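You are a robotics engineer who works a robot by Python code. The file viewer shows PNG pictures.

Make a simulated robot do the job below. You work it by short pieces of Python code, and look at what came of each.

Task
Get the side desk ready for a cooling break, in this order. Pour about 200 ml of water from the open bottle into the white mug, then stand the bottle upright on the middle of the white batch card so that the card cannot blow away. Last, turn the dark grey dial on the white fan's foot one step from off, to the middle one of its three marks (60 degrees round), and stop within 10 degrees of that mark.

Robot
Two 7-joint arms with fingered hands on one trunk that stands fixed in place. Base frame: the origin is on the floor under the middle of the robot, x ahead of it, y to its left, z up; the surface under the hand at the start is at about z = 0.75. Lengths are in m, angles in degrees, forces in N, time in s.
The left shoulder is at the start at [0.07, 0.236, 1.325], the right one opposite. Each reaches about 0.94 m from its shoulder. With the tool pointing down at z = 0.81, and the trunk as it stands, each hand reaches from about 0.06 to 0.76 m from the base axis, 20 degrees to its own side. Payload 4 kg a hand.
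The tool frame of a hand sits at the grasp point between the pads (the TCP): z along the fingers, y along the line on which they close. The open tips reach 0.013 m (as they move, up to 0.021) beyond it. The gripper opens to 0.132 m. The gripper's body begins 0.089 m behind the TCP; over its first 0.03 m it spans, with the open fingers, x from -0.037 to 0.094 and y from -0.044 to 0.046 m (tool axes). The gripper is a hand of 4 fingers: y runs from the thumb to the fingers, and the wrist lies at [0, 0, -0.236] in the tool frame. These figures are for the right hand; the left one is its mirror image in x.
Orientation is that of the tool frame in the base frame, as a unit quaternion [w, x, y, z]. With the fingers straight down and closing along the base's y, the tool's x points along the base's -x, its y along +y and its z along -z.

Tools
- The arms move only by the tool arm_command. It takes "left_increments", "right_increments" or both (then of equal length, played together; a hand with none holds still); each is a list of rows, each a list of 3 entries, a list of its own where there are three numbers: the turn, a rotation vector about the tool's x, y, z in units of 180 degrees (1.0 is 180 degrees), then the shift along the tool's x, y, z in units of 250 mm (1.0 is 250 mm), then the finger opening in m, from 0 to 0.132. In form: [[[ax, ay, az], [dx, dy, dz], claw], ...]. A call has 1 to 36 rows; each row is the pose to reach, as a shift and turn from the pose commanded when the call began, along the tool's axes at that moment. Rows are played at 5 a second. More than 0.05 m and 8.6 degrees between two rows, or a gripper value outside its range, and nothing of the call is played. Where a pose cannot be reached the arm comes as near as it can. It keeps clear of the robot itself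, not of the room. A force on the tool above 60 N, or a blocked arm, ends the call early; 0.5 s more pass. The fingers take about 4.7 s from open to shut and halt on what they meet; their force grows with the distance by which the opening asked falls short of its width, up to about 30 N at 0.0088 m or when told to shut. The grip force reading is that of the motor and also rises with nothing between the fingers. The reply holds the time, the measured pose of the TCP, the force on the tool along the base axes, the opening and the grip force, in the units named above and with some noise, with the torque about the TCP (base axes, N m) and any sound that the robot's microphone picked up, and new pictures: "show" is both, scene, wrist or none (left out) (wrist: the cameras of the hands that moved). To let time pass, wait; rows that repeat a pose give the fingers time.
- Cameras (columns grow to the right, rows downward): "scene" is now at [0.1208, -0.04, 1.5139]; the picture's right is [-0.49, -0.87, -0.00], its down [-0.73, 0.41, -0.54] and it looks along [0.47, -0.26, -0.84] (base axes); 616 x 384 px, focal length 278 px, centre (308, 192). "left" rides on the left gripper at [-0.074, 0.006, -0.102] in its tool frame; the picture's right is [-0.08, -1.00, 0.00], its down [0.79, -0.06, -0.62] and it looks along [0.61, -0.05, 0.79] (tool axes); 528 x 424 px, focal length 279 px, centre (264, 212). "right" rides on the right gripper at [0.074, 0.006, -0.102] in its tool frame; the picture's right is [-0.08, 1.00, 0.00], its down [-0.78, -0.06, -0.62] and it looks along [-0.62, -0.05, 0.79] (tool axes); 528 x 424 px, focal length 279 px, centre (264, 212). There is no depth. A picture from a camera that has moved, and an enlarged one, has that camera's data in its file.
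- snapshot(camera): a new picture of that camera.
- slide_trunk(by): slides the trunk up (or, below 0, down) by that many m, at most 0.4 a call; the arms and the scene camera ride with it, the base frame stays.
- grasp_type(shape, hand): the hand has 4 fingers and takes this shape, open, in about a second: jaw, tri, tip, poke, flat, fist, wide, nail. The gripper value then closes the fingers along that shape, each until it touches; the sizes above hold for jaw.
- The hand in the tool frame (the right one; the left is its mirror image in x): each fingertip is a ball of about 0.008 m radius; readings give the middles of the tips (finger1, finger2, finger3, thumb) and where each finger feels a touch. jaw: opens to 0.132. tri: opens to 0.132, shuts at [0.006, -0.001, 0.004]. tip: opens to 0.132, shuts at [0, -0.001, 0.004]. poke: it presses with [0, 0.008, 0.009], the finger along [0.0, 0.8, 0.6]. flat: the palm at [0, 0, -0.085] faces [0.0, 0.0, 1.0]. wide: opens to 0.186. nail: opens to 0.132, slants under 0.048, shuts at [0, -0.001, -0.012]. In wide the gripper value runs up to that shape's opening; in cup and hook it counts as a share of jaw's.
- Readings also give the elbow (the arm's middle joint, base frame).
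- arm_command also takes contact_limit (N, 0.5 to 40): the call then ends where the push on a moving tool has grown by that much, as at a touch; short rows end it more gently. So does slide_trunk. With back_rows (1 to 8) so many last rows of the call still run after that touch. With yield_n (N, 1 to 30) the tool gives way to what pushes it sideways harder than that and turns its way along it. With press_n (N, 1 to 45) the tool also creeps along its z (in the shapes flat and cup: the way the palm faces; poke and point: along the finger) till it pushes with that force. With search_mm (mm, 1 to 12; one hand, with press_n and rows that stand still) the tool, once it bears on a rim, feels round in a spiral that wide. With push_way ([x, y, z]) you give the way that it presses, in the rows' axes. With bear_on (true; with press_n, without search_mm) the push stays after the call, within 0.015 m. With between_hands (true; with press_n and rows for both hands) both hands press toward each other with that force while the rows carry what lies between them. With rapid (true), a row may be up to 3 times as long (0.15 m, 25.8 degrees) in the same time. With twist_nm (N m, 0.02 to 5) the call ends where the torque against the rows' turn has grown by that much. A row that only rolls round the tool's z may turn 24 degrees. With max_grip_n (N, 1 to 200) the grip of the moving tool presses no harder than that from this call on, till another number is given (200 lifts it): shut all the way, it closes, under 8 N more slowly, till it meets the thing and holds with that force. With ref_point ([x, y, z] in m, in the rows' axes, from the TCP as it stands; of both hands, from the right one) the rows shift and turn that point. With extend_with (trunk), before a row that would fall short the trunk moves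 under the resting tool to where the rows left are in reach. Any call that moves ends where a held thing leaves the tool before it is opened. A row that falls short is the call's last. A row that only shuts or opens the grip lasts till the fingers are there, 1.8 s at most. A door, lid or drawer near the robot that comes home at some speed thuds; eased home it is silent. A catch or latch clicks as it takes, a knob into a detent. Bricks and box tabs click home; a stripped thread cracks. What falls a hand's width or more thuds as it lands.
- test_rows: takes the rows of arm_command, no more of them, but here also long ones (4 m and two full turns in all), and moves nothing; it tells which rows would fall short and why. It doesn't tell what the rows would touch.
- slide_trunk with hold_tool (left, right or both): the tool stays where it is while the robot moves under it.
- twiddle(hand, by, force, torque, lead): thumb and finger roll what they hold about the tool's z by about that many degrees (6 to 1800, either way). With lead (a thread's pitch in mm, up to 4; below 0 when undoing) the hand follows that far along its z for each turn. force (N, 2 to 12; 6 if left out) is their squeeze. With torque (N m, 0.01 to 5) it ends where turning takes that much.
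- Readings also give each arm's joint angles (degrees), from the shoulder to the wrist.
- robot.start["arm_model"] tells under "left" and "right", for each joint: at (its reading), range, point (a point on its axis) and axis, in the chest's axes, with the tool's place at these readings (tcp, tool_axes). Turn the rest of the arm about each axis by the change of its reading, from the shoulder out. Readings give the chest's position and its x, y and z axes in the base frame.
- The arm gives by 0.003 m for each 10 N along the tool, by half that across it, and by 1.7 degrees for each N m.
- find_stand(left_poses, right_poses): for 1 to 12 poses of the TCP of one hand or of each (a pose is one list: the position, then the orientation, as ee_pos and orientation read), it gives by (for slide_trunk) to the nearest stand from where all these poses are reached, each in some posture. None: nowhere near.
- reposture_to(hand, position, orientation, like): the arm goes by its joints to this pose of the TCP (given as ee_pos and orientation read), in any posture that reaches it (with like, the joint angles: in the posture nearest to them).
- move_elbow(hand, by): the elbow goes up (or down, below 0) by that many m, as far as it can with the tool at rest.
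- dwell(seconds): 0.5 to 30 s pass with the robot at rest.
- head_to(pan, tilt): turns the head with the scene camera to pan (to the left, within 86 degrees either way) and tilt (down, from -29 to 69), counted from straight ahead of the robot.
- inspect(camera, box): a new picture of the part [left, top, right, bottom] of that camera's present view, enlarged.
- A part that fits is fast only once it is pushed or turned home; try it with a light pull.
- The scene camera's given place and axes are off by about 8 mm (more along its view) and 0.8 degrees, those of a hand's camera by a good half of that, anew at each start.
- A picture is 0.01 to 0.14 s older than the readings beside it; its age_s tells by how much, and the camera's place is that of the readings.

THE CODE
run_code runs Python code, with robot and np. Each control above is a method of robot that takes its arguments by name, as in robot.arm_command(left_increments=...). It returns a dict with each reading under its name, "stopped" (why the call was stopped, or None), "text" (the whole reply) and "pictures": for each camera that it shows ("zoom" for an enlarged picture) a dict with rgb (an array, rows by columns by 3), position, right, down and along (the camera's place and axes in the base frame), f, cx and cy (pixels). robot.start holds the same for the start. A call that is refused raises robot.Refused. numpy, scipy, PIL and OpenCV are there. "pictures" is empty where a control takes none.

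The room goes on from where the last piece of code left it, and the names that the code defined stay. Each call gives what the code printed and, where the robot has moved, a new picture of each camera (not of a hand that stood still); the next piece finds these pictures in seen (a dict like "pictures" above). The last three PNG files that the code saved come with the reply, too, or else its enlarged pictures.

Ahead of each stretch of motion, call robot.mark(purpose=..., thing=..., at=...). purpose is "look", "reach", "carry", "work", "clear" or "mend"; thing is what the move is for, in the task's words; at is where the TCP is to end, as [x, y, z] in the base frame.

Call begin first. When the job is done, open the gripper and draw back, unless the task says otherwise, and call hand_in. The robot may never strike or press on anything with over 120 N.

Request:
begin()

```text
The code runs in /workdir/runs/start0.
t: 0.0
left_ee_pos: [0.5589, -0.0377, 1.1702]
left_orientation: [-0.001, 0.0, 1.0, 0.0]
left_force: [-0.7, 0.1, 0.4]
left_moment: [-0.02, -0.02, -0.02]
left_width: 0.1318
left_gripper_force: 0.0
left_shape: jaw
left_fingertips: [[-0.0226, 0.0738, 0.0051], [0.0003, 0.0743, 0.0053], [0.0232, 0.074, 0.0048], [0.0002, -0.0753, 0.004]]
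left_joint angles: [121.3, -2.0, -111.0, 72.3, -79.1, 36.2, -108.0]
left_elbow: [0.3752, 0.193, 1.4967]
right_ee_pos: [0.4104, -0.4749, 1.1485]
right_orientation: [-0.001, 0.0, 1.0, 0.0]
right_force: [-0.1, 0.7, -0.1]
right_moment: [-0.01, 0.03, -0.01]
right_width: 0.1317
right_gripper_force: 0.0
right_shape: jaw
right_fingertips: [[0.0228, 0.0741, 0.0049], [0.0002, 0.0737, 0.005], [-0.0231, 0.0734, 0.0048], [0.0001, -0.0751, 0.0038]]
right_joint angles: [-7.2, 121.7, 7.1, 113.5, -75.1, 27.9, 31.3]
right_elbow: [0.1217, -0.525, 1.505]
trunk travel left (down, up): [-0.805, 0.135]
chest position: [0.0038, -0.0029, 1.3248]
chest axes: [[1.0, -0.0004, -0.0032], [0.0004, 1.0, 0.002], [0.0032, -0.002, 1.0]]
head pan, tilt: [-29.2, 57.0]
at 0 s; pictures: scene, right, left
```

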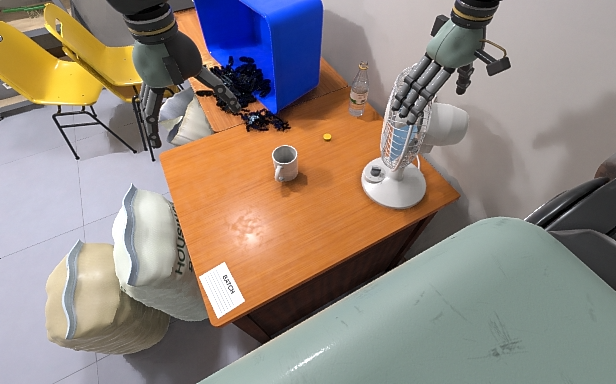

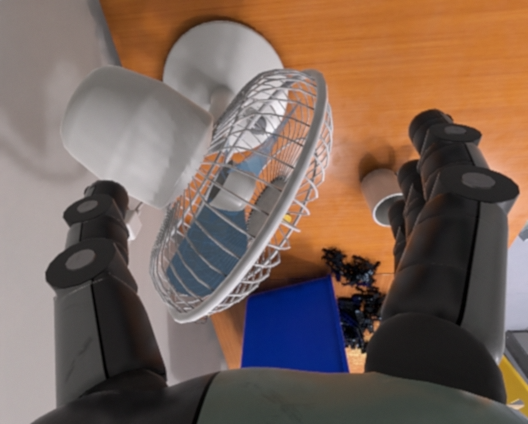

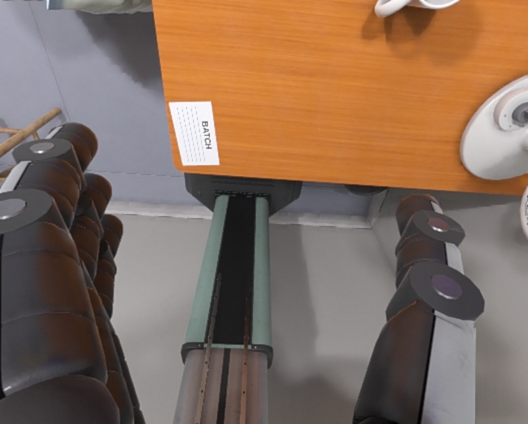

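```python
import numpy as np, json
from PIL import Image
S=robot.start
print(S.keys())
for k,p in S['pictures'].items():
    print(k,{a:b for a,b in p.items() if a!='rgb'})
print(json.dumps(S['arm_model'],default=lambda o: np.array(o).tolist()))
z1=robot.inspect(camera='scene',box=[320,50,400,130])
z2=robot.inspect(camera='scene',box=[245,125,325,195])
z3=robot.inspect(camera='scene',box=[350,140,430,215])
print(z1['text'])
```

```text
dict_keys(['stopped', 'text', 't', 'left_ee_pos', 'left_orientation', 'left_force', 'left_moment', 'left_width', 'left_gripper_force', 'left_shape', 'left_fingertips', 'left_joint angles', 'left_elbow', 'right_ee_pos', 'right_orientation', 'right_force', 'right_moment', 'right_width', 'right_gripper_force', 'right_shape', 'right_fingertips', 'right_joint angles', 'right_elbow', 'trunk travel left (down, up)', 'chest position', 'chest axes', 'head pan, tilt', 'pictures', 'arm_model'])
scene {'position': array([ 0.1208, -0.04  ,  1.5139]), 'right': array([-4.889e-01, -8.723e-01, -2.000e-04]), 'down': array([-0.7337,  0.4113, -0.5408]), 'along': array([ 0.4718, -0.2643, -0.8411]), 'f': 278.5, 'cx': 308.0, 'cy': 192.0, 'age_s': 0.05}
right {'position': array([ 0.3367, -0.4679,  1.2513]), 'right': array([7.63e-02, 9.97e-01, 5.00e-04]), 'down': array([ 0.7859, -0.0604,  0.6154]), 'along': array([ 0.6136, -0.0465, -0.7882]), 'f': 279.3, 'cx': 264.0, 'cy': 212.0, 'age_s': 0.031}
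left {'position': array([ 0.6322, -0.0349,  1.2691]), 'right': array([ 0.0771, -0.9971, -0.0015]), 'down': array([-0.7833, -0.0615,  0.6186]), 'along': array([-0.6169, -0.0464, -0.7857]), 'f': 279.3, 'cx': 264.0, 'cy': 212.0, 'age_s': 0.031}
{"left": {"at": [121.26, -2.04, -110.98, 72.35, -79.1, 36.21, -107.96], "range": [[-66.0, 170.0], [-23.0, 147.0], [-147.0, 147.0], [2.0, 144.0], [-84.0, 84.0], [-115.0, 115.0], [-172.0, 172.0]], "point": [[0.0658, 0.1649, 0.0002], [0.0658, 0.2381, 0.0], [0.1546, 0.2345, 0.0544], [0.3669, 0.1968, 0.171], [0.5056, -0.0476, 0.1483], [0.5501, -0.0335, 0.0852], [0.5504, -0.0336, 0.0302]], "axis": [[0.0, -1.0, 0.002], [-0.5216, 0.0017, 0.8532], [-0.8526, 0.0346, -0.5214], [0.4979, 0.3563, -0.7906], [-0.7645, -0.2501, -0.5942], [-0.3079, 0.9514, -0.0043], [-0.0053, 0.0028, 1.0]], "slides": [false, false, false, false, false, false, false], "tcp": [0.5513, -0.0341, -0.1512], "tool_axes": [[-1.0, 0.0004, -0.0053], [0.0004, 1.0, -0.0028], [0.0053, -0.0028, -1.0]]}, "right": {"at": [-7.18, 121.66, 7.11, 113.52, -75.09, 27.89, 31.26], "range": [[-66.0, 170.0], [-23.0, 147.0], [-147.0, 147.0], [2.0, 144.0], [-84.0, 84.0], [-115.0, 115.0], [-172.0, 172.0]], "point": [[0.0658, -0.1596, 0.0008], [0.0658, -0.2329, 0.001], [0.0724, -0.3215, 0.0554], [0.1193, -0.5262, 0.182], [0.3828, -0.4381, 0.1342], [0.4022, -0.4697, 0.065], [0.4026, -0.4698, 0.01]], "axis": [[0.0, -1.0, 0.002], [-0.9926, 0.0002, 0.1218], [0.0639, -0.8501, 0.5227], [-0.02, 0.5226, 0.8524], [0.4568, -0.7536, 0.4727], [0.8543, 0.5198, 0.0031], [0.0055, -0.0031, -1.0]], "slides": [false, false, false, false, false, false, false], "tcp": [0.4035, -0.4704, -0.1713], "tool_axes": [[-1.0, -0.001, -0.0055], [-0.001, 1.0, -0.0031], [0.0055, -0.0031, -1.0]]}}
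4.80 times; it has an f, cx and cy of its own
at 0 s; pictures: 002_zoom.png, 003_zoom.png, 004_zoom.png
```

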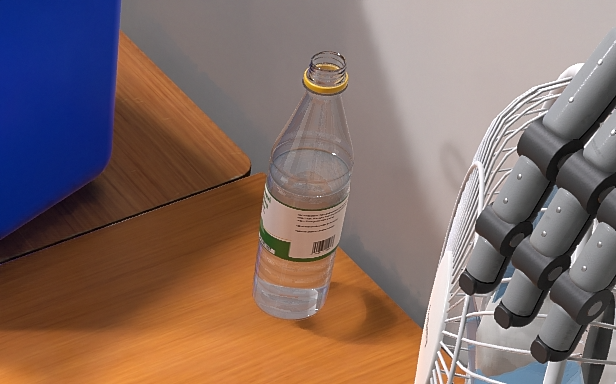

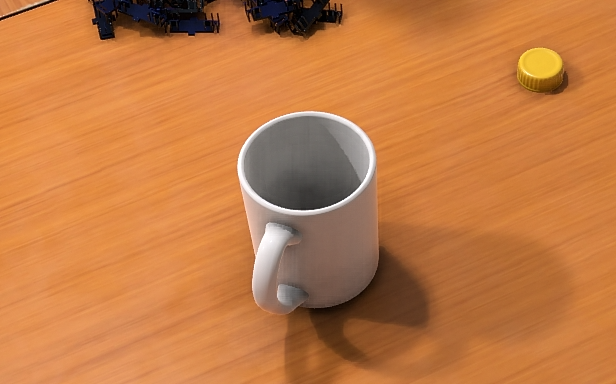

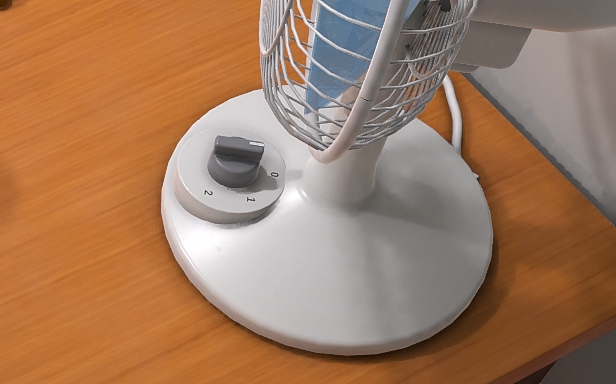

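```python
def ray(p,u,v):
    d=np.array(p['along'])+np.array(p['right'])*(u-p['cx'])/p['f']+np.array(p['down'])*(v-p['cy'])/p['f']
    return np.array(p['position']),d/np.linalg.norm(d)
def onz(p,u,v,z):
    o,d=ray(p,u,v); return o+d*(z-o[2])/d[2]
def proj(p,X):
    X=np.array(X,float)-p['position']
    z=X@p['along']; return np.stack([p['cx']+p['f']*(X@p['right'])/z,p['cy']+p['f']*(X@p['down'])/z],-1)
def tri(obs):
    A=np.zeros((3,3));b=np.zeros(3)
    for p,u,v in obs:
        o,d=ray(p,u,v);M=np.eye(3)-np.outer(d,d);A+=M;b+=M@o
    X=np.linalg.solve(A,b)
    return X,[np.linalg.norm(np.cross(X-ray(p,u,v)[0],ray(p,u,v)[1])) for p,u,v in obs]
np.set_printoptions(precision=4,suppress=True)
Zb=z1['pictures']['zoom'];Zm=z2['pictures']['zoom'];Zf=z3['pictures']['zoom']
Zd=robot.inspect(camera='scene',box=[360,160,392,188])['pictures']['zoom']
Zc=robot.inspect(camera='scene',box=[185,255,265,330])['pictures']['zoom']
Ld=robot.inspect(camera='left',box=[448,70,528,190])['pictures']['zoom']
for p in (Zb,Zm,Zf,Zd,Zc,Ld): print(p['rgb'].shape,p['f'],p['cx'],p['cy'])
```

```text
(384, 616, 3) 1336.6 58.4 681.6
(384, 616, 3) 1527.5 434.2 367.5
(384, 616, 3) 1425.7 -111.8 266.2
(384, 616, 3) 3818.8 -624.6 438.9
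(384, 616, 3) 1425.7 733.0 -322.6
(424, 528, 3) 986.7 -404.8 501.7
at 0 s; pictures: 005_zoom.png, 006_zoom.png, 007_zoom.png
```

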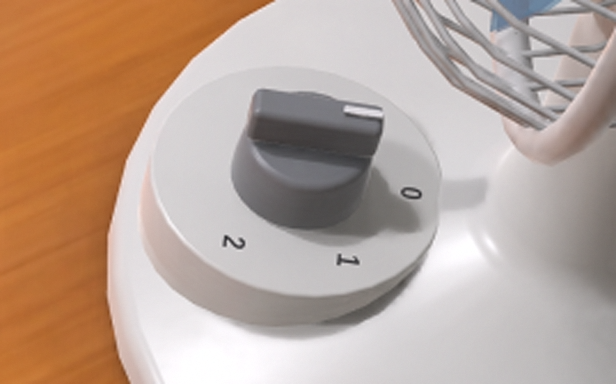

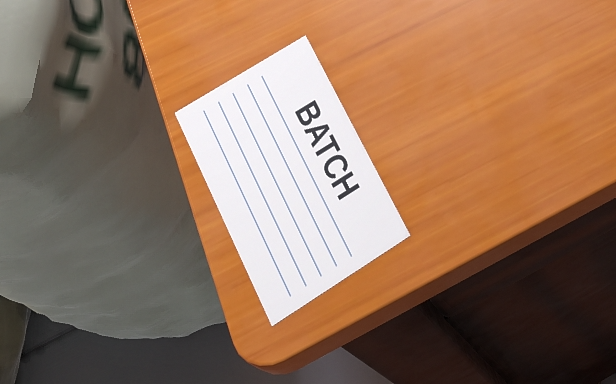

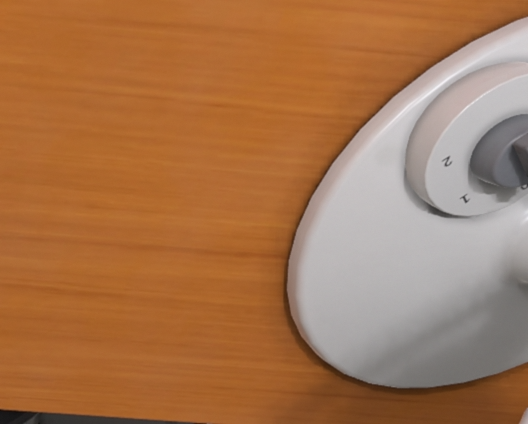

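```python
Lc=robot.inspect(camera='left',box=[150,90,250,180])['pictures']['zoom']
Rd=robot.inspect(camera='right',box=[215,85,305,165])['pictures']['zoom']
Rm=robot.inspect(camera='right',box=[340,150,430,240])['pictures']['zoom']
```

```text
at 0 s; pictures: 008_zoom.png, 009_zoom.png, 010_zoom.png
```

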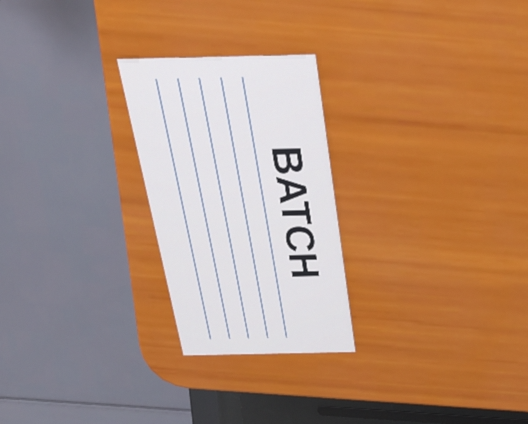

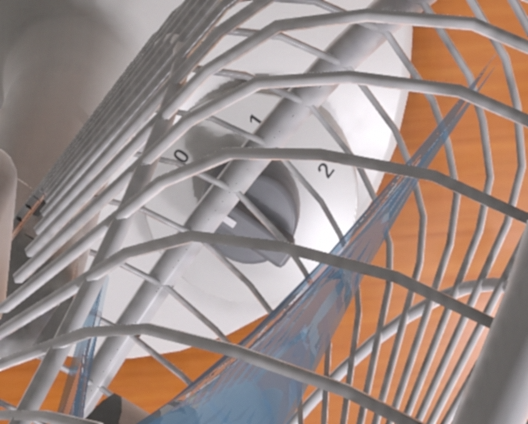

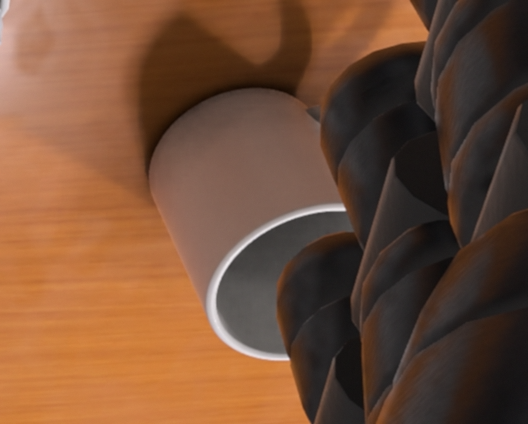

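```python
cs=[(175,113),(305,36),(410,235),(272,326)]
cl=[(117,59),(316,54),(355,351),(183,355)]
C=[]
for a,b in zip(cs,cl):
    X,e=tri([(Zc,*a),(Lc,*b)]);C.append(X);print(X,e, onz(Zc,*a,.75),onz(Lc,*b,.75))
print('card',np.mean(C,0),[np.linalg.norm(C[i]-C[i-1]) for i in range(4)])
print('2',tri([(Zd,234,243),(Ld,447,161),(Rd,326,170)]))
print('1',tri([(Zd,347,261),(Ld,465,199),(Rd,255,120)]))
print('0',tri([(Zd,411,193),(Rd,181,157)]))
print('2LR',tri([(Ld,447,161),(Rd,326,170)]))
print('1LR',tri([(Ld,465,199),(Rd,255,120)]))
print('white mark',tri([(Zd,346,109),(Rd,234,224)]))
print('cap',onz(Zm,541,63,.765))
print('bottle base',onz(Zb,291,296,.75))
print('mug base',onz(Zm,320,255,.75))
print('mug rim',onz(Zm,307,162,.85))
sc=S['pictures']['scene']
for uv in [(159,155),(215,326),(460,195),(350,85),(262,112),(318,85)]: print(uv,onz(sc,*uv,.75))
```

```text
[0.4593 0.1218 0.7414] [np.float64(0.006118549433784069), np.float64(0.00611854943378404)] [0.4541 0.1139 0.75  ] [0.4624 0.1255 0.75  ]
[0.4663 0.0457 0.7379] [np.float64(0.005461609444830042), np.float64(0.005461609444830071)] [0.4601 0.039  0.75  ] [0.4702 0.0493 0.75  ]
[0.3382 0.0337 0.7412] [np.float64(0.004581906369125195), np.float64(0.004581906369125221)] [0.3353 0.0284 0.75  ] [0.3431 0.0371 0.75  ]
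[0.3315 0.1101 0.7435] [np.float64(0.004896898027791049), np.float64(0.004896898027791135)] [0.3289 0.104  0.75  ] [0.3352 0.1133 0.75  ]
card [0.3988 0.0779 0.741 ] [np.float64(0.12836407897885957), np.float64(0.0765357673648161), np.float64(0.1286480925423909), np.float64(0.07674234913075136)]
2 (array([ 0.4929, -0.4716,  0.7779]), [np.float64(0.011193483355284415), np.float64(0.0020815392645492678), np.float64(0.009739193469981422)])
1 (array([ 0.4755, -0.4925,  0.7775]), [np.float64(0.010788519853153095), np.float64(0.0014983262315077666), np.float64(0.009768838634924655)])
0 (array([ 0.4803, -0.5144,  0.7876]), [np.float64(0.010697522476564456), np.float64(0.010697522476564535)])
2LR (array([ 0.4981, -0.466 ,  0.7841]), [np.float64(0.0021460078839793647), np.float64(0.0021460078839792528)])
1LR (array([ 0.4807, -0.4868,  0.7842]), [np.float64(0.0023985936811667203), np.float64(0.0023985936811668526)])
white mark (array([ 0.4922, -0.4977,  0.8169]), [np.float64(0.009979888047158863), np.float64(0.009979888047158917)])
cap [ 0.7171 -0.4559  0.765 ]
bottle base [ 0.788  -0.6363  0.75  ]
mug base [ 0.657  -0.2587  0.75  ]
mug rim [ 0.6489 -0.2534  0.85  ]
(159, 155) [0.946  0.1067 0.75  ]
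(215, 326) [0.3164 0.116  0.75  ]
(460, 195) [ 0.2985 -0.7037  0.75  ]
(350, 85) [ 0.9409 -0.708   0.75  ]
(262, 112) [ 0.9711 -0.3055  0.75  ]
(318, 85) [ 1.0087 -0.5872  0.75  ]
at 0 s; pictures: none, as the robot has not moved
```

```python
from scipy.spatial.transform import Rotation as Rot
import cv2
def Rq(q): return Rot.from_quat([q[1],q[2],q[3],q[0]]).as_matrix()
def qR(R):
    q=Rot.from_matrix(R).as_quat(); return [float(q[3]),float(q[0]),float(q[1]),float(q[2])]
def tips(r,h): return np.array(r[h+'_ee_pos'])+np.array(r[h+'_fingertips'])@Rq(r[h+'_orientation']).T
def draw(p,pts,name,lines=(),scale=2,col=(255,0,0)):
    im=cv2.resize(np.ascontiguousarray(p['rgb']).astype(np.uint8),None,fx=scale,fy=scale,interpolation=cv2.INTER_CUBIC)
    for X in pts:
        u,v=proj(p,X)*scale
        cv2.circle(im,(int(round(u)),int(round(v))),3,col,-1)
    for L in lines:
        uv=(proj(p,L)*scale*16).round().astype(np.int32)
        cv2.polylines(im,[uv],False,(0,255,0),1,cv2.LINE_AA,4)
    Image.fromarray(im).save(name)
Hr=robot.inspect(camera='scene',box=[380,55,490,135])['pictures']['zoom']
Hl=robot.inspect(camera='scene',box=[130,75,255,160])['pictures']['zoom']
Ff=robot.inspect(camera='scene',box=[340,55,490,215])['pictures']['zoom']
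draw(Hr,tips(S,'right'),'a.png');draw(Hl,tips(S,'left'),'b.png');draw(Ff,[],'c.png')
print(proj(Hr,tips(S,'right'))*2,proj(Hl,tips(S,'left'))*2)
```

```text
[[322.0711 592.9772]
 [250.9083 525.4754]
 [180.3939 457.6487]
 [790.6359 293.0687]] [[164.7273 451.8917]
 [187.4738 527.8662]
 [213.8459 603.1761]
 [929.9261 264.7582]]
at 0 s; pictures: a.png, b.png, c.png
```

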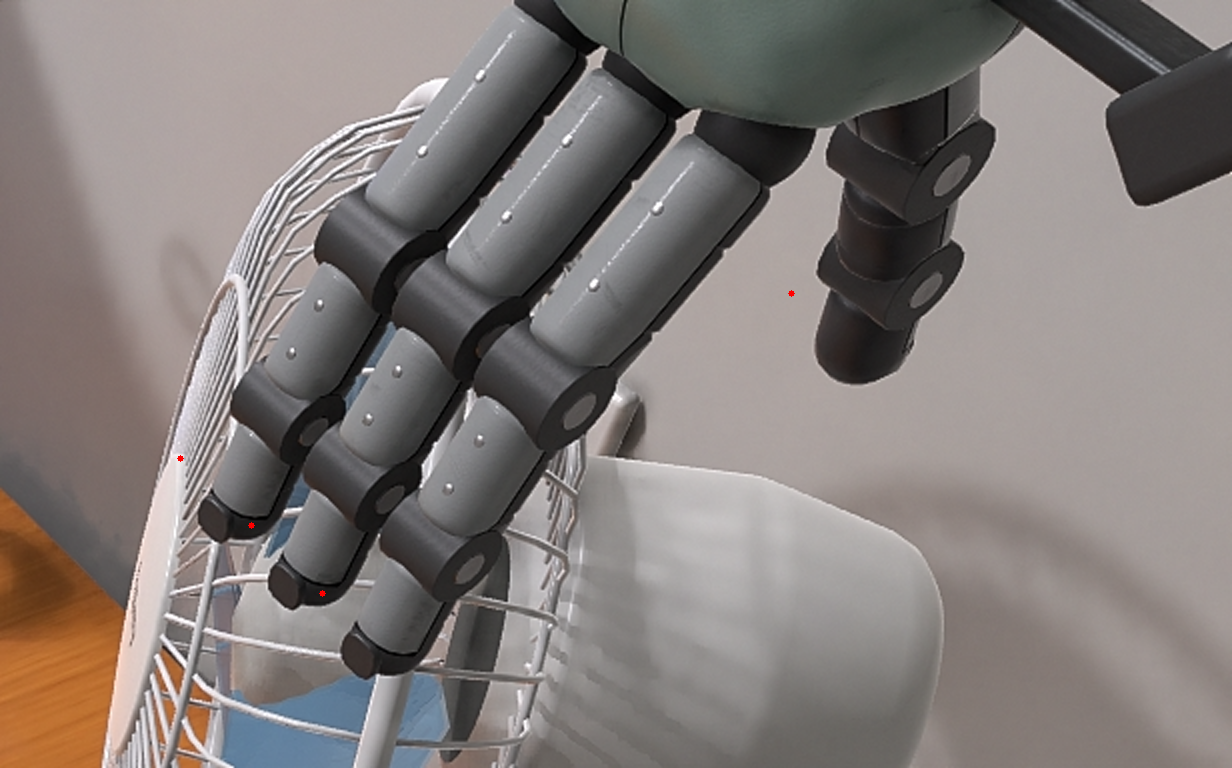

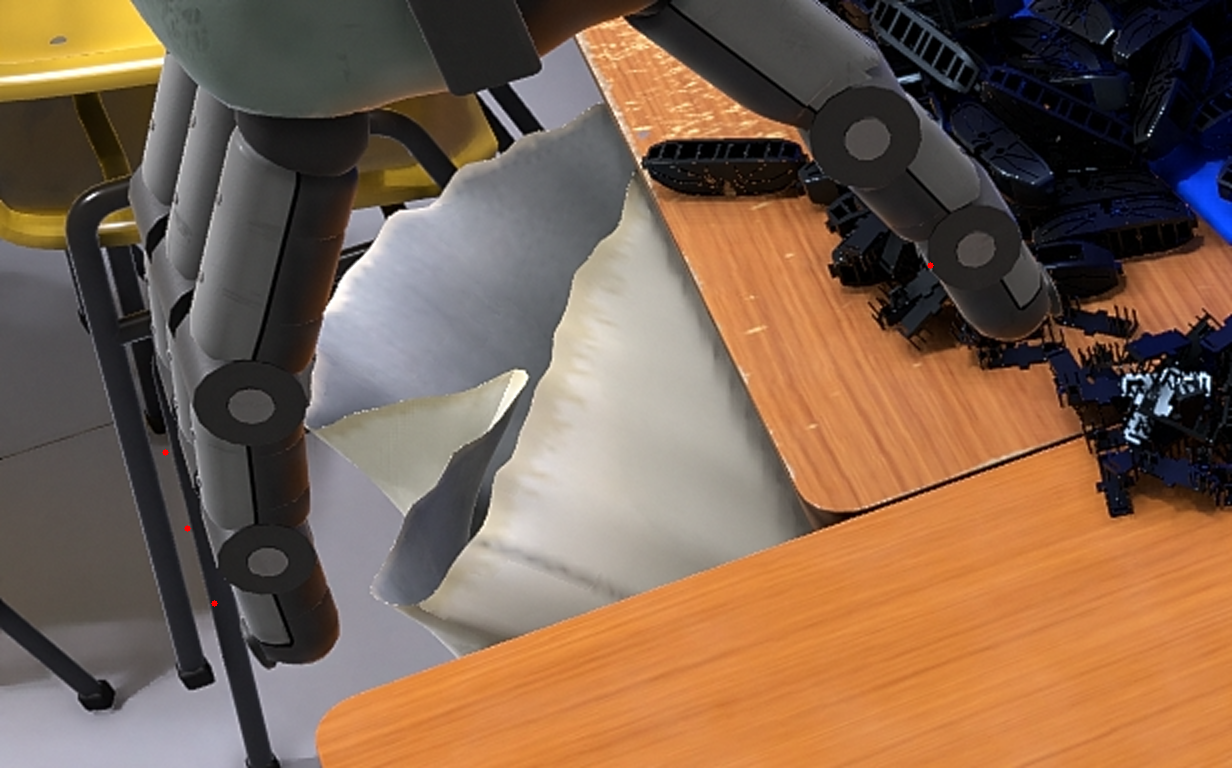

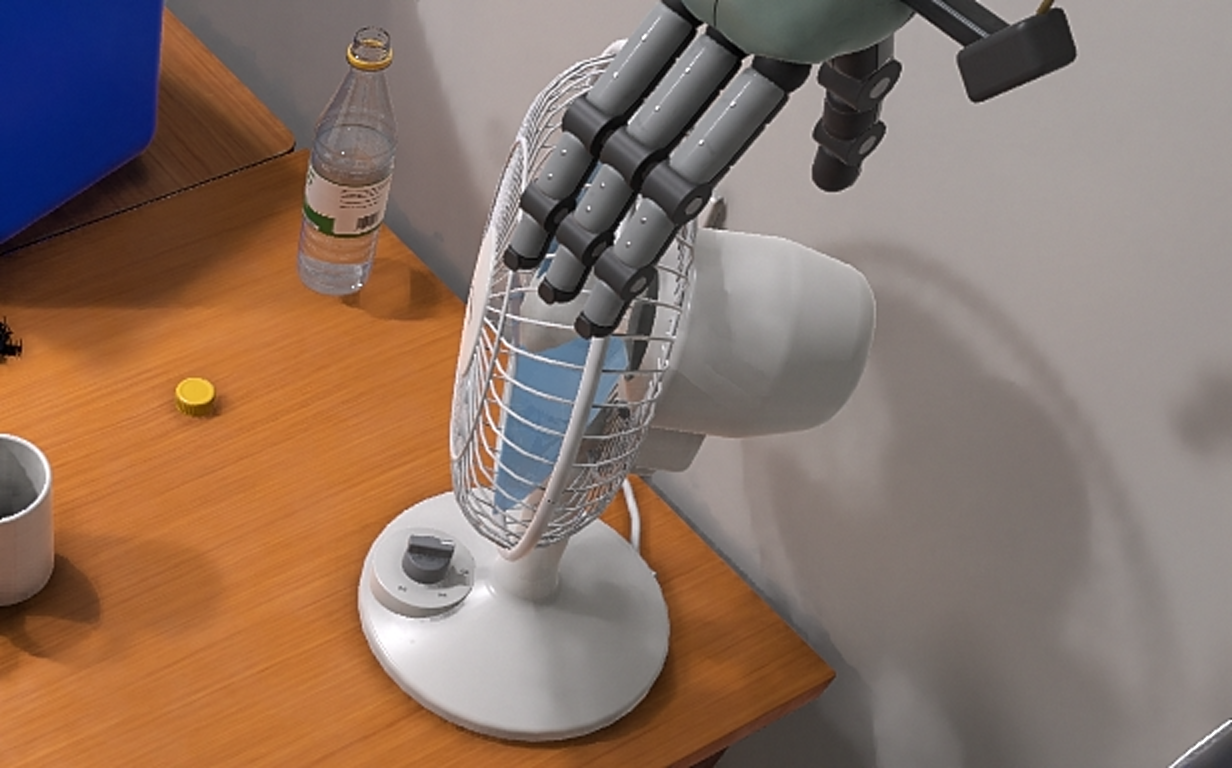

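```python
R0=S['pictures']['right'];L0=S['pictures']['left']
draw(R0,tips(S,'right'),'a.png');draw(L0,tips(S,'left'),'b.png')
print(proj(R0,tips(S,'right'))*2,proj(L0,tips(S,'left'))*2)
```

```text
[[877.7592 274.1191]
 [845.022  368.5061]
 [819.0033 446.9991]
 [207.5642 412.2127]] [[148.5257 276.3416]
 [181.8701 373.5493]
 [210.3895 452.7956]
 [839.3602 418.5279]]
at 0 s; pictures: a.png, b.png
```

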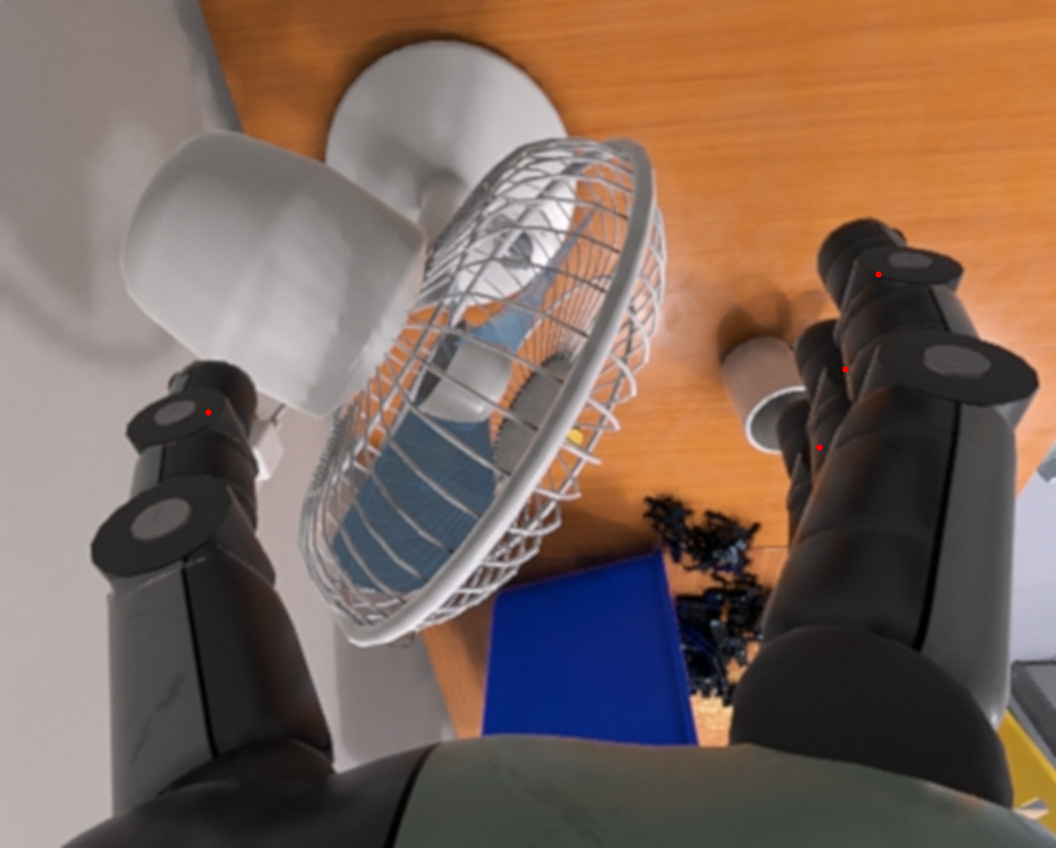

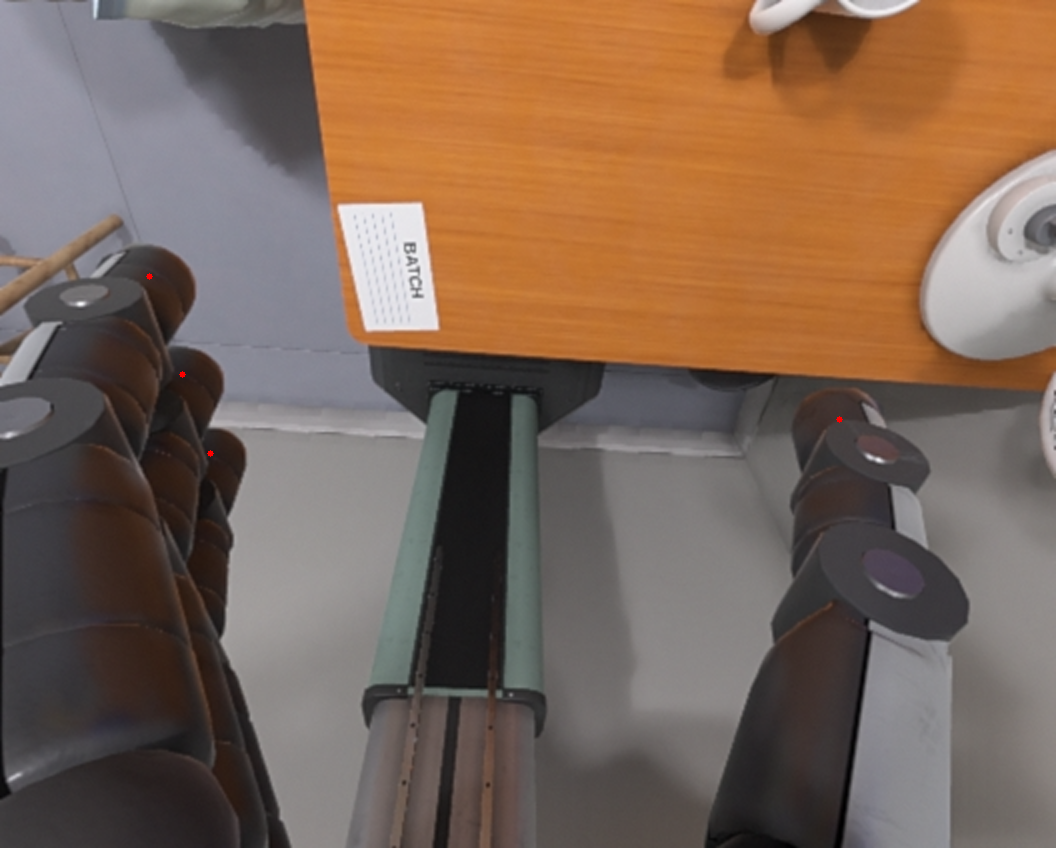

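```python
from scipy.optimize import least_squares
for p in (sc,Zb,Zm,Zf,Zd,Zc,Hr,Hl,Ff): p['cam']='scene'
for p in (R0,Rd,Rm): p['cam']='right'
for p in (L0,Ld,Lc): p['cam']='left'
CAL={k:np.zeros(6) for k in('scene','right','left')}
def cor(p,cal=None):
    c=(cal or CAL)[p['cam']]
    M=np.array([p['right'],p['down'],p['along']]).T
    M2=M@Rot.from_rotvec(c[3:]).as_matrix()
    q=dict(p);q['position']=np.array(p['position'])+M@c[:3];q['right'],q['down'],q['along']=M2.T
    return q
tr=tips(S,'right');tl=tips(S,'left')
known=[(Hr,tr[2],243/2,508/2,4),(Hr,tr[1],313/2,574/2,4),(Hr,tr[0],385/2,641/2,4),(Hr,tr[3],860/2,343/2,4),
(Hl,tl[0] if tl[0][0]<tl[2][0] else tl[2],296/2,625/2,4),(Hl,tl[3],1007/2,298/2,4),
(R0,tr[0],859/2,260/2,3),(R0,tr[1],830/2,355/2,3),(R0,tr[2],808/2,432/2,3),(R0,tr[3],221/2,396/2,3),
(L0,tl[0],155/2,286/2,3),(L0,tl[1],189/2,381/2,3),(L0,tl[2],215/2,459/2,3),(L0,tl[3],829/2,423/2,3)]
ties=[([(Zc,*a,1.5),(Lc,*b,1.5)],True) for a,b in zip(cs,cl)]
ties+=[([(Zd,234,243,3),(Ld,447,161,1.5),(Rd,326,170,1.5)],False),([(Zd,347,261,3),(Ld,465,199,1.5),(Rd,255,120,1.5)],False),([(Zd,411,193,3),(Rd,181,157,1.5)],False),([(Zd,346,109,4),(Rd,234,224,3)],False),([(Zm,541,63,2),(R0,575/2,438/2,1.5)],False)]
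def bundle(zt0=.75,zs=.006):
    cams=list(CAL)
    X0=[tri([(cor(p),u,v) for p,u,v,s in o])[0] for o,_ in ties]
    x0=np.concatenate([np.concatenate([CAL[k] for k in cams]),[zt0],np.ravel(X0)])
    def f(x):
        cal={k:x[6*i:6*i+6] for i,k in enumerate(cams)};zt=x[18];X=x[19:].reshape(-1,3);r=[]
        for k in cams:
            s=1 if k=='scene' else .55
            r+=list(cal[k][:3]/(np.array([.007,.007,.011])*s))+list(cal[k][3:]/np.radians(.7*s))
        r.append((zt-zt0)/zs)
        for p,P,u,v,s in known: r+=list((proj(cor(p,cal),P)-[u,v])/s)
        for (o,on),P in zip(ties,X):
            for p,u,v,s in o: r+=list((proj(cor(p,cal),P)-[u,v])/s)
            if on: r.append((P[2]-zt)/.0005)
        return np.array(r)
    res=least_squares(f,x0,x_scale=.01)
    for i,k in enumerate(cams):
        CAL[k]=res.x[6*i:6*i+6];print(k,CAL[k][:3],np.degrees(CAL[k][3:]))
    print('zt',res.x[18],'cost',res.cost,len(res.fun), np.abs(res.fun).max())
    return res.x[18],res.x[19:].reshape(-1,3)
ZT,XT=bundle();print(XT)
```

```text
scene [-0.0046 -0.0008 -0.0024] [ 0.672  -0.7563 -0.6485]
right [ 0.0002  0.004  -0.0055] [0.0939 0.0149 0.1024]
left [-0.     -0.001  -0.0028] [ 0.1997  0.1753 -0.0358]
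zt 0.7496192879981939 cost 5.034390730646048 91 1.080428435755755
[[ 0.4661  0.1246  0.7496]
 [ 0.4738  0.0485  0.7495]
 [ 0.347   0.0358  0.7497]
 [ 0.3391  0.1119  0.7497]
 [ 0.5012 -0.4666  0.7845]
 [ 0.4839 -0.4877  0.7841]
 [ 0.4932 -0.5124  0.7849]
 [ 0.5059 -0.4959  0.8125]
 [ 0.7388 -0.4449  0.7712]]
at 0 s; pictures: none, as the robot has not moved
```

```python
def zoom(cam,box):
    p=robot.inspect(camera=cam,box=[int(b) for b in box])['pictures']['zoom'];p['cam']=cam;return p
Zb2=zoom('scene',[310,58,408,120])
Zm2=zoom('scene',[245,138,325,188])
draw(Zb2,[],'a.png',scale=3);draw(Zm2,[],'b.png',scale=3)
```

```text
at 0 s; pictures: a.png, b.png
```

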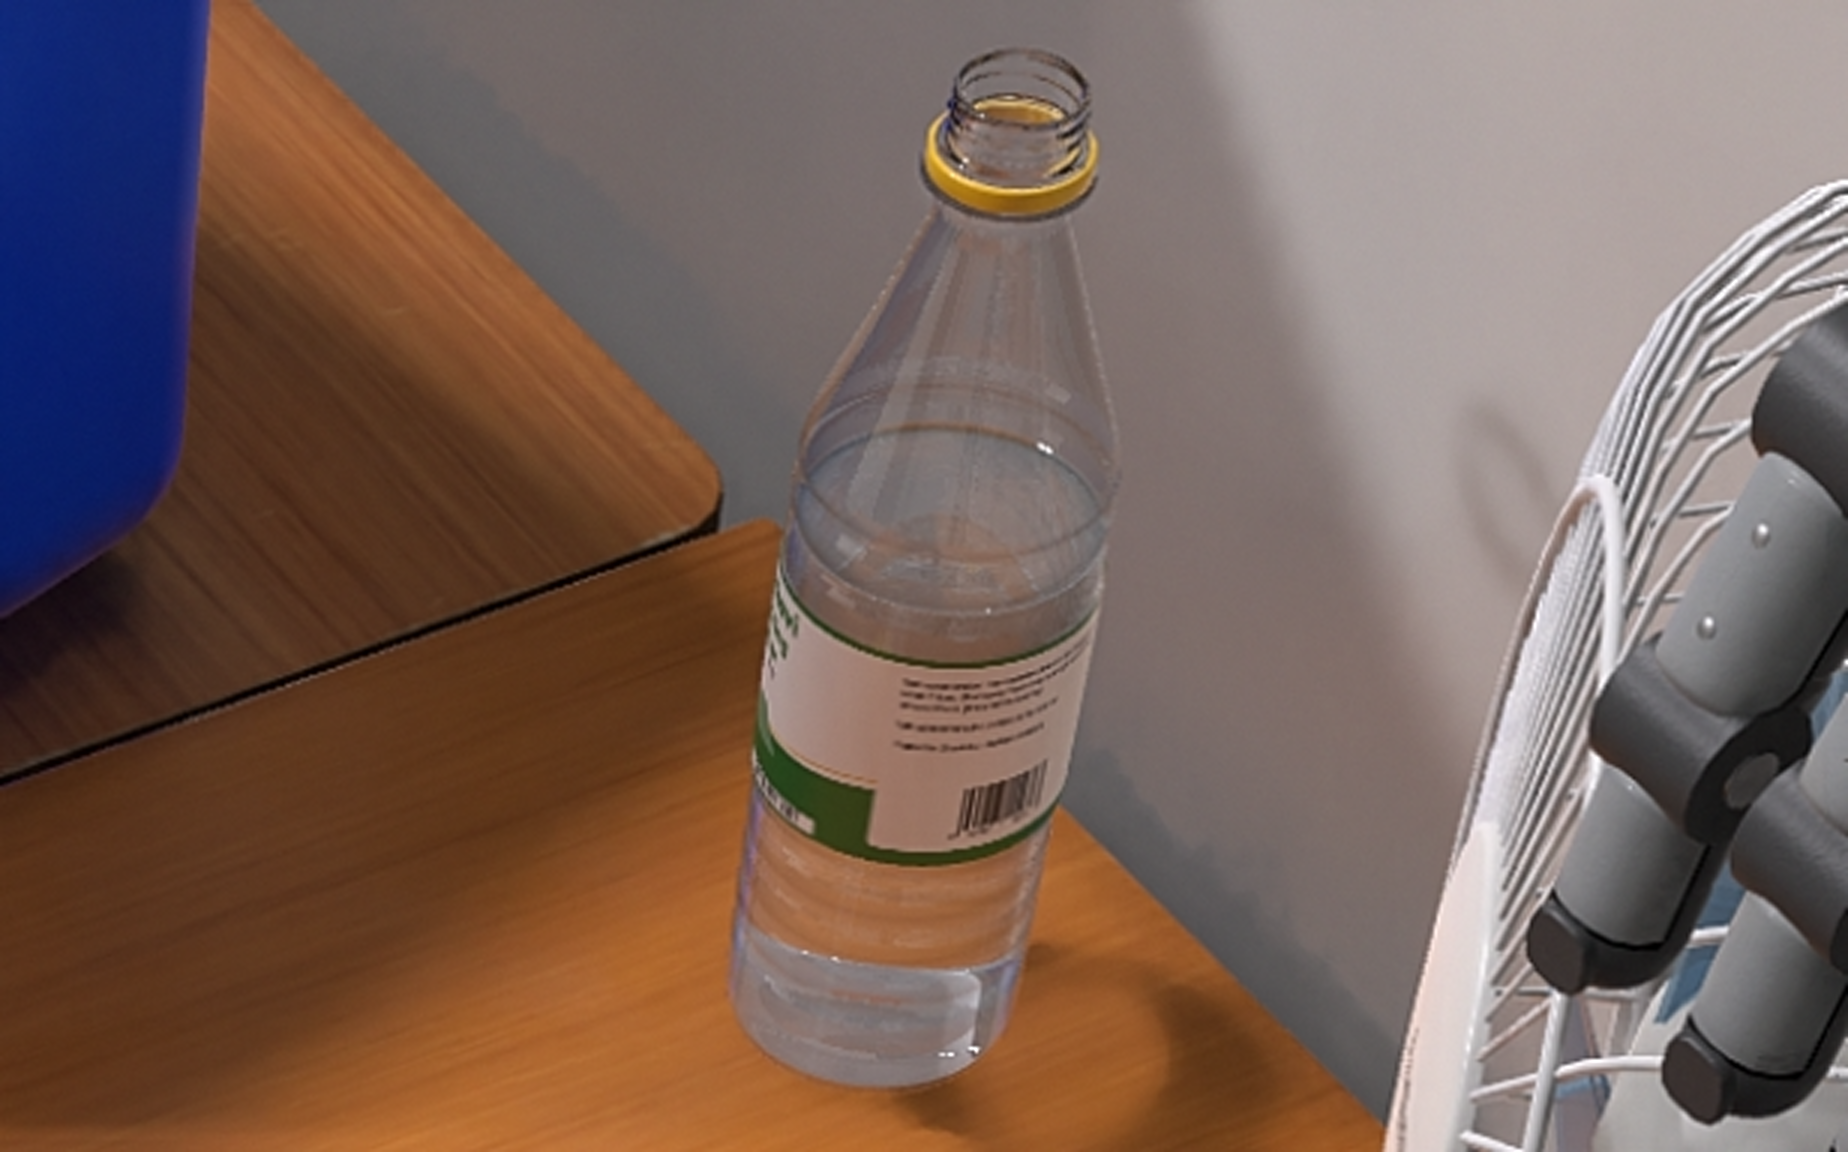

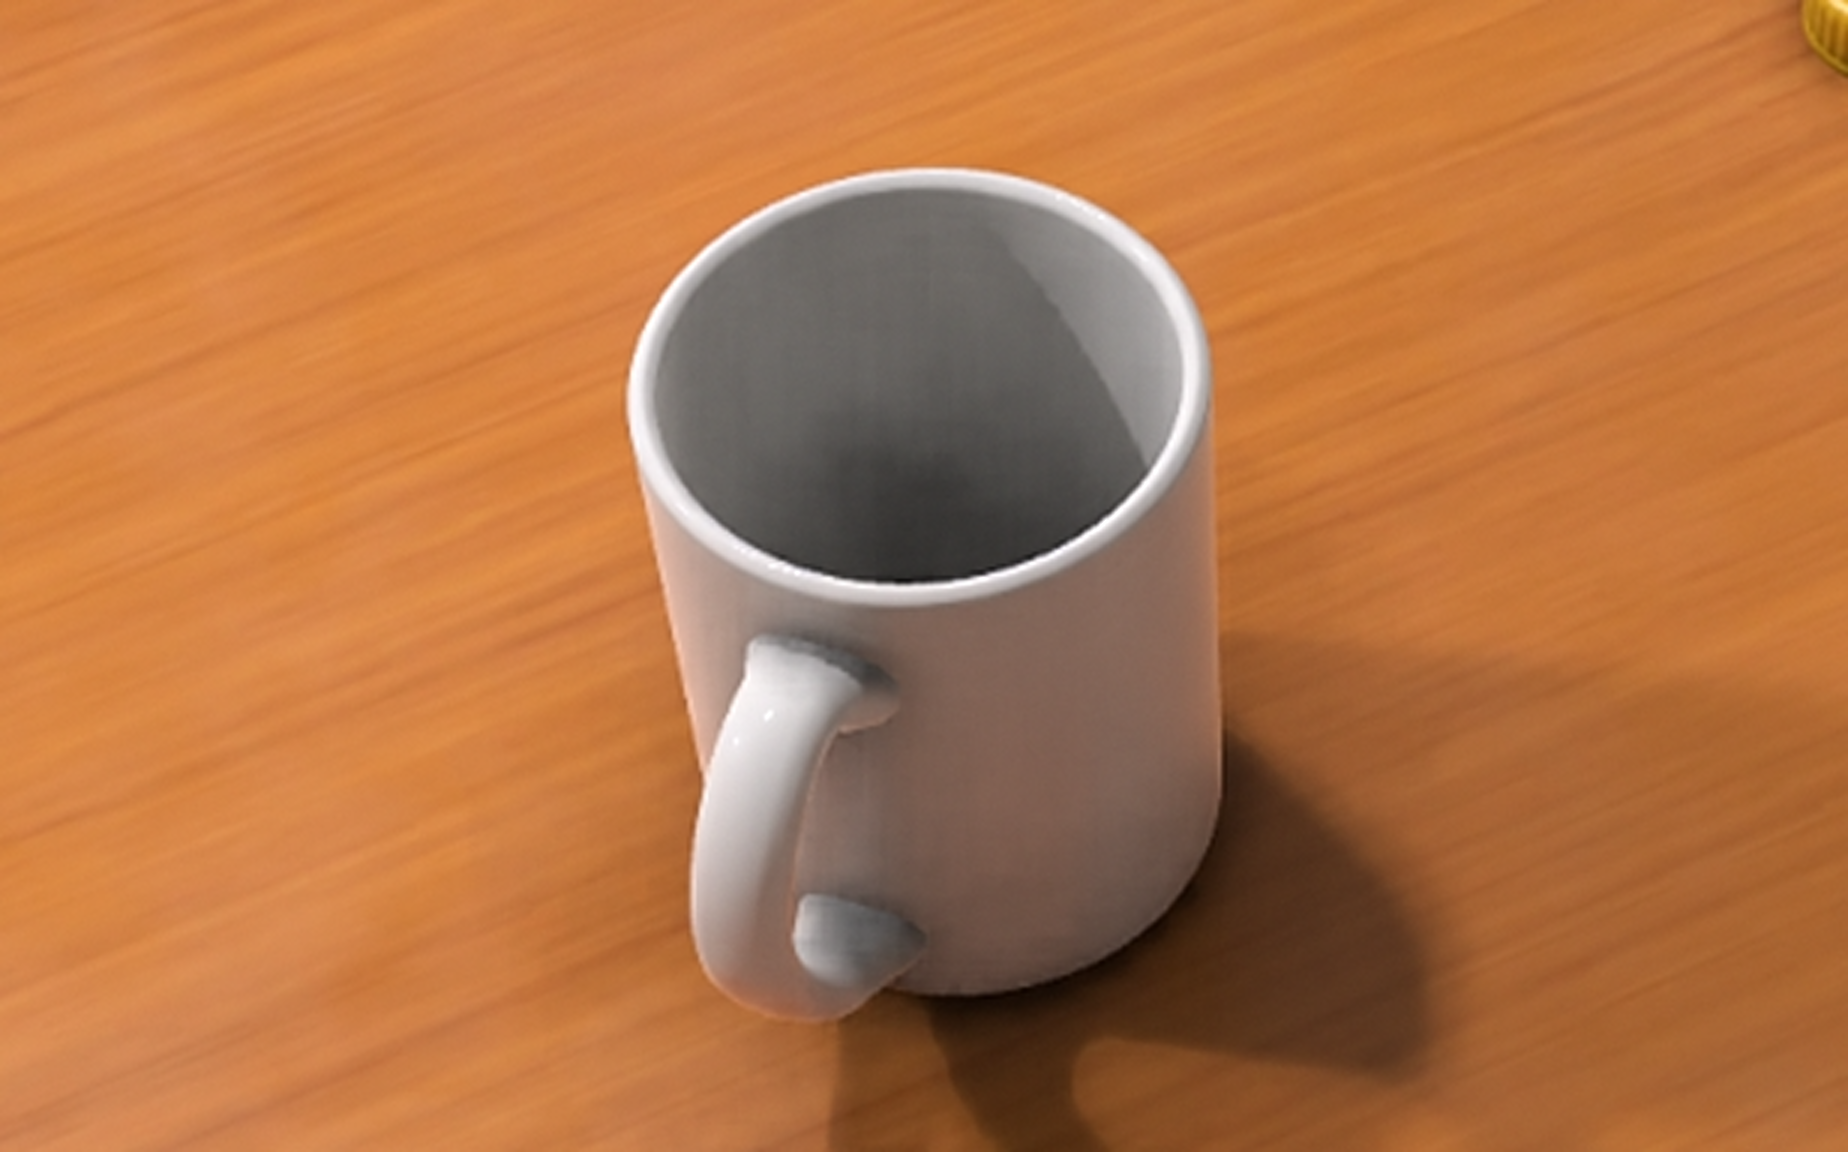

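```python
def circ(c,r,z,n=60):
    a=np.linspace(0,2*np.pi,n);return np.stack([c[0]+r*np.cos(a),c[1]+r*np.sin(a),np.full(n,z)],1)
def rad(p,u,v,c,z): return np.linalg.norm(onz(p,u,v,z)[:2]-c[:2])
def sil(p,u,v,c):
    o,d=ray(p,u,v);t=(np.array(c[:2])-o[:2])@d[:2]/(d[:2]@d[:2]);X=o+t*d
    return np.linalg.norm(X[:2]-c[:2]),X[2]
pm=cor(Zm2);pr=cor(Rm)
inner=[(655,400),(930,188),(1183,375),(905,582),(1100,232),(750,250),(1100,518),(740,540)]
innerR=[(217,300),(240,255),(300,216),(240,341),(280,353)]
def f(x):
    c=x[:2];h,ri,ro=x[2:]
    r=[rad(pm,u/3,v/3,c,h)-ri for u,v in inner]+[.5*(rad(pr,u,v,c,h)-ri) for u,v in innerR]
    r+=[sil(pm,u/3,v/3,c)[0]-ro for u,v in[(633,440),(700,760),(1213,420),(1222,750)]]
    r+=[.5*(sil(pr,u,v,c)[0]-ro) for u,v in[(155,205),(200,300)]]
    r+=[rad(pm,u/3,v/3,c,.753)-ro for u,v in[(970,995),(1100,962),(1190,882)]]
    r+=[.5*(rad(pr,u,v,c,.753)-ro) for u,v in[(250,88),(190,110),(153,155)]]
    return np.array(r)*1000
res=least_squares(f,[.66,-.25,.85,.037,.04]);print(res.x,res.fun)
MUG=res.x.copy()
draw(pm,[],'a.png',[circ(MUG,MUG[3],MUG[2]),circ(MUG,MUG[4],.753)])
pb=cor(Zb2)
def f(x):
    c=x[:2];ro,h,rm=x[2:]
    r=[sil(pb,u/3,v/3,c)[0]-ro for u,v in[(778,570),(752,760),(1101,610),(1062,790)]]
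    r+=[rad(pb,u/3,v/3,c,.755)-(ro-.001) for u,v in[(880,1086),(790,1067),(970,1063)]]
    r+=[.5*(rad(pb,u/3,v/3,c,h)-rm) for u,v in[(955,88),(1022,48),(1090,90),(1025,127)]]
    return np.array(r)*1000
res=least_squares(f,[.8,-.62,.032,.97,.013]);print(res.x,res.fun)
BOT=res.x.copy()
for uv in [(935,210),(880,305),(830,385),(805,430),(795,480),(1070,225),(1095,330),(1115,420),(1120,470),(730,970),(1020,980)]: print(uv,sil(pb,uv[0]/3,uv[1]/3,BOT))
from scipy.optimize import brentq
def hit(p,u,v,c,r,near=True):
    o,d=ray(p,u,v);a=d[:2]@d[:2];b=2*(o[:2]-c[:2])@d[:2];cc=np.sum((o[:2]-c[:2])**2)-r*r
    t=(-b+(-1 if near else 1)*np.sqrt(b*b-4*a*cc))/(2*a);return o+t*d
for n,uv,nr in [('labeltop',(945,664),1),('labelbot',(915,866),1),('line1',(950,612),1),('line2',(955,562),1),('far green',(965,428),0),('far2',(965,385),0)]: print(n,hit(pb,uv[0]/3,uv[1]/3,BOT,BOT[2],nr))
draw(pb,[],'b.png',[circ(BOT,BOT[2],.755),circ(BOT,BOT[4],BOT[3])])
```

```text
[ 0.6756 -0.2462  0.8431  0.0359  0.0394] [ 0.7152  0.1957  0.1984 -0.6072  0.6279 -0.8085 -0.7977  0.4132  0.3482
  0.1946  0.747  -0.4347 -0.7291  0.9125 -0.876   0.5347 -0.8417 -0.1831
  0.1849  0.0082  0.1614 -0.4993  0.4082  0.5325  0.2578]
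[ 0.8187 -0.627   0.0323  0.9639  0.0125] [-0.004  -0.304   0.3723  0.0082 -0.1185  0.3046 -0.2585  0.2727  0.1122
 -0.3861  0.0012]
(935, 210) (np.float64(0.012810675108359433), np.float64(0.9378908894956801))
(880, 305) (np.float64(0.020254611149067087), np.float64(0.917237476046198))
(830, 385) (np.float64(0.027446612518878623), np.float64(0.899242880366078))
(805, 430) (np.float64(0.03098775304788957), np.float64(0.8889610702926285))
(795, 480) (np.float64(0.03151824490712367), np.float64(0.8776658628443963))
(1070, 225) (np.float64(0.012528747100051077), np.float64(0.9380953270162732))
(1095, 330) (np.float64(0.0208465378850015), np.float64(0.9174734905983698))
(1115, 420) (np.float64(0.02792948357880312), np.float64(0.8992840780398714))
(1120, 470) (np.float64(0.03079489565519585), np.float64(0.88876608431362))
(730, 970) (np.float64(0.0301932261267317), np.float64(0.7555462110027055))
(1020, 980) (np.float64(0.03172419852470742), np.float64(0.763523093943917))
labeltop [ 0.7918 -0.6092  0.8628]
labelbot [ 0.7911 -0.6102  0.8139]
line1 [ 0.7923 -0.6085  0.8748]
line2 [ 0.7927 -0.6079  0.886 ]
far green [ 0.8435 -0.6477  0.871 ]
far2 [ 0.8444 -0.6466  0.8806]
at 0 s; pictures: a.png, b.png
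```

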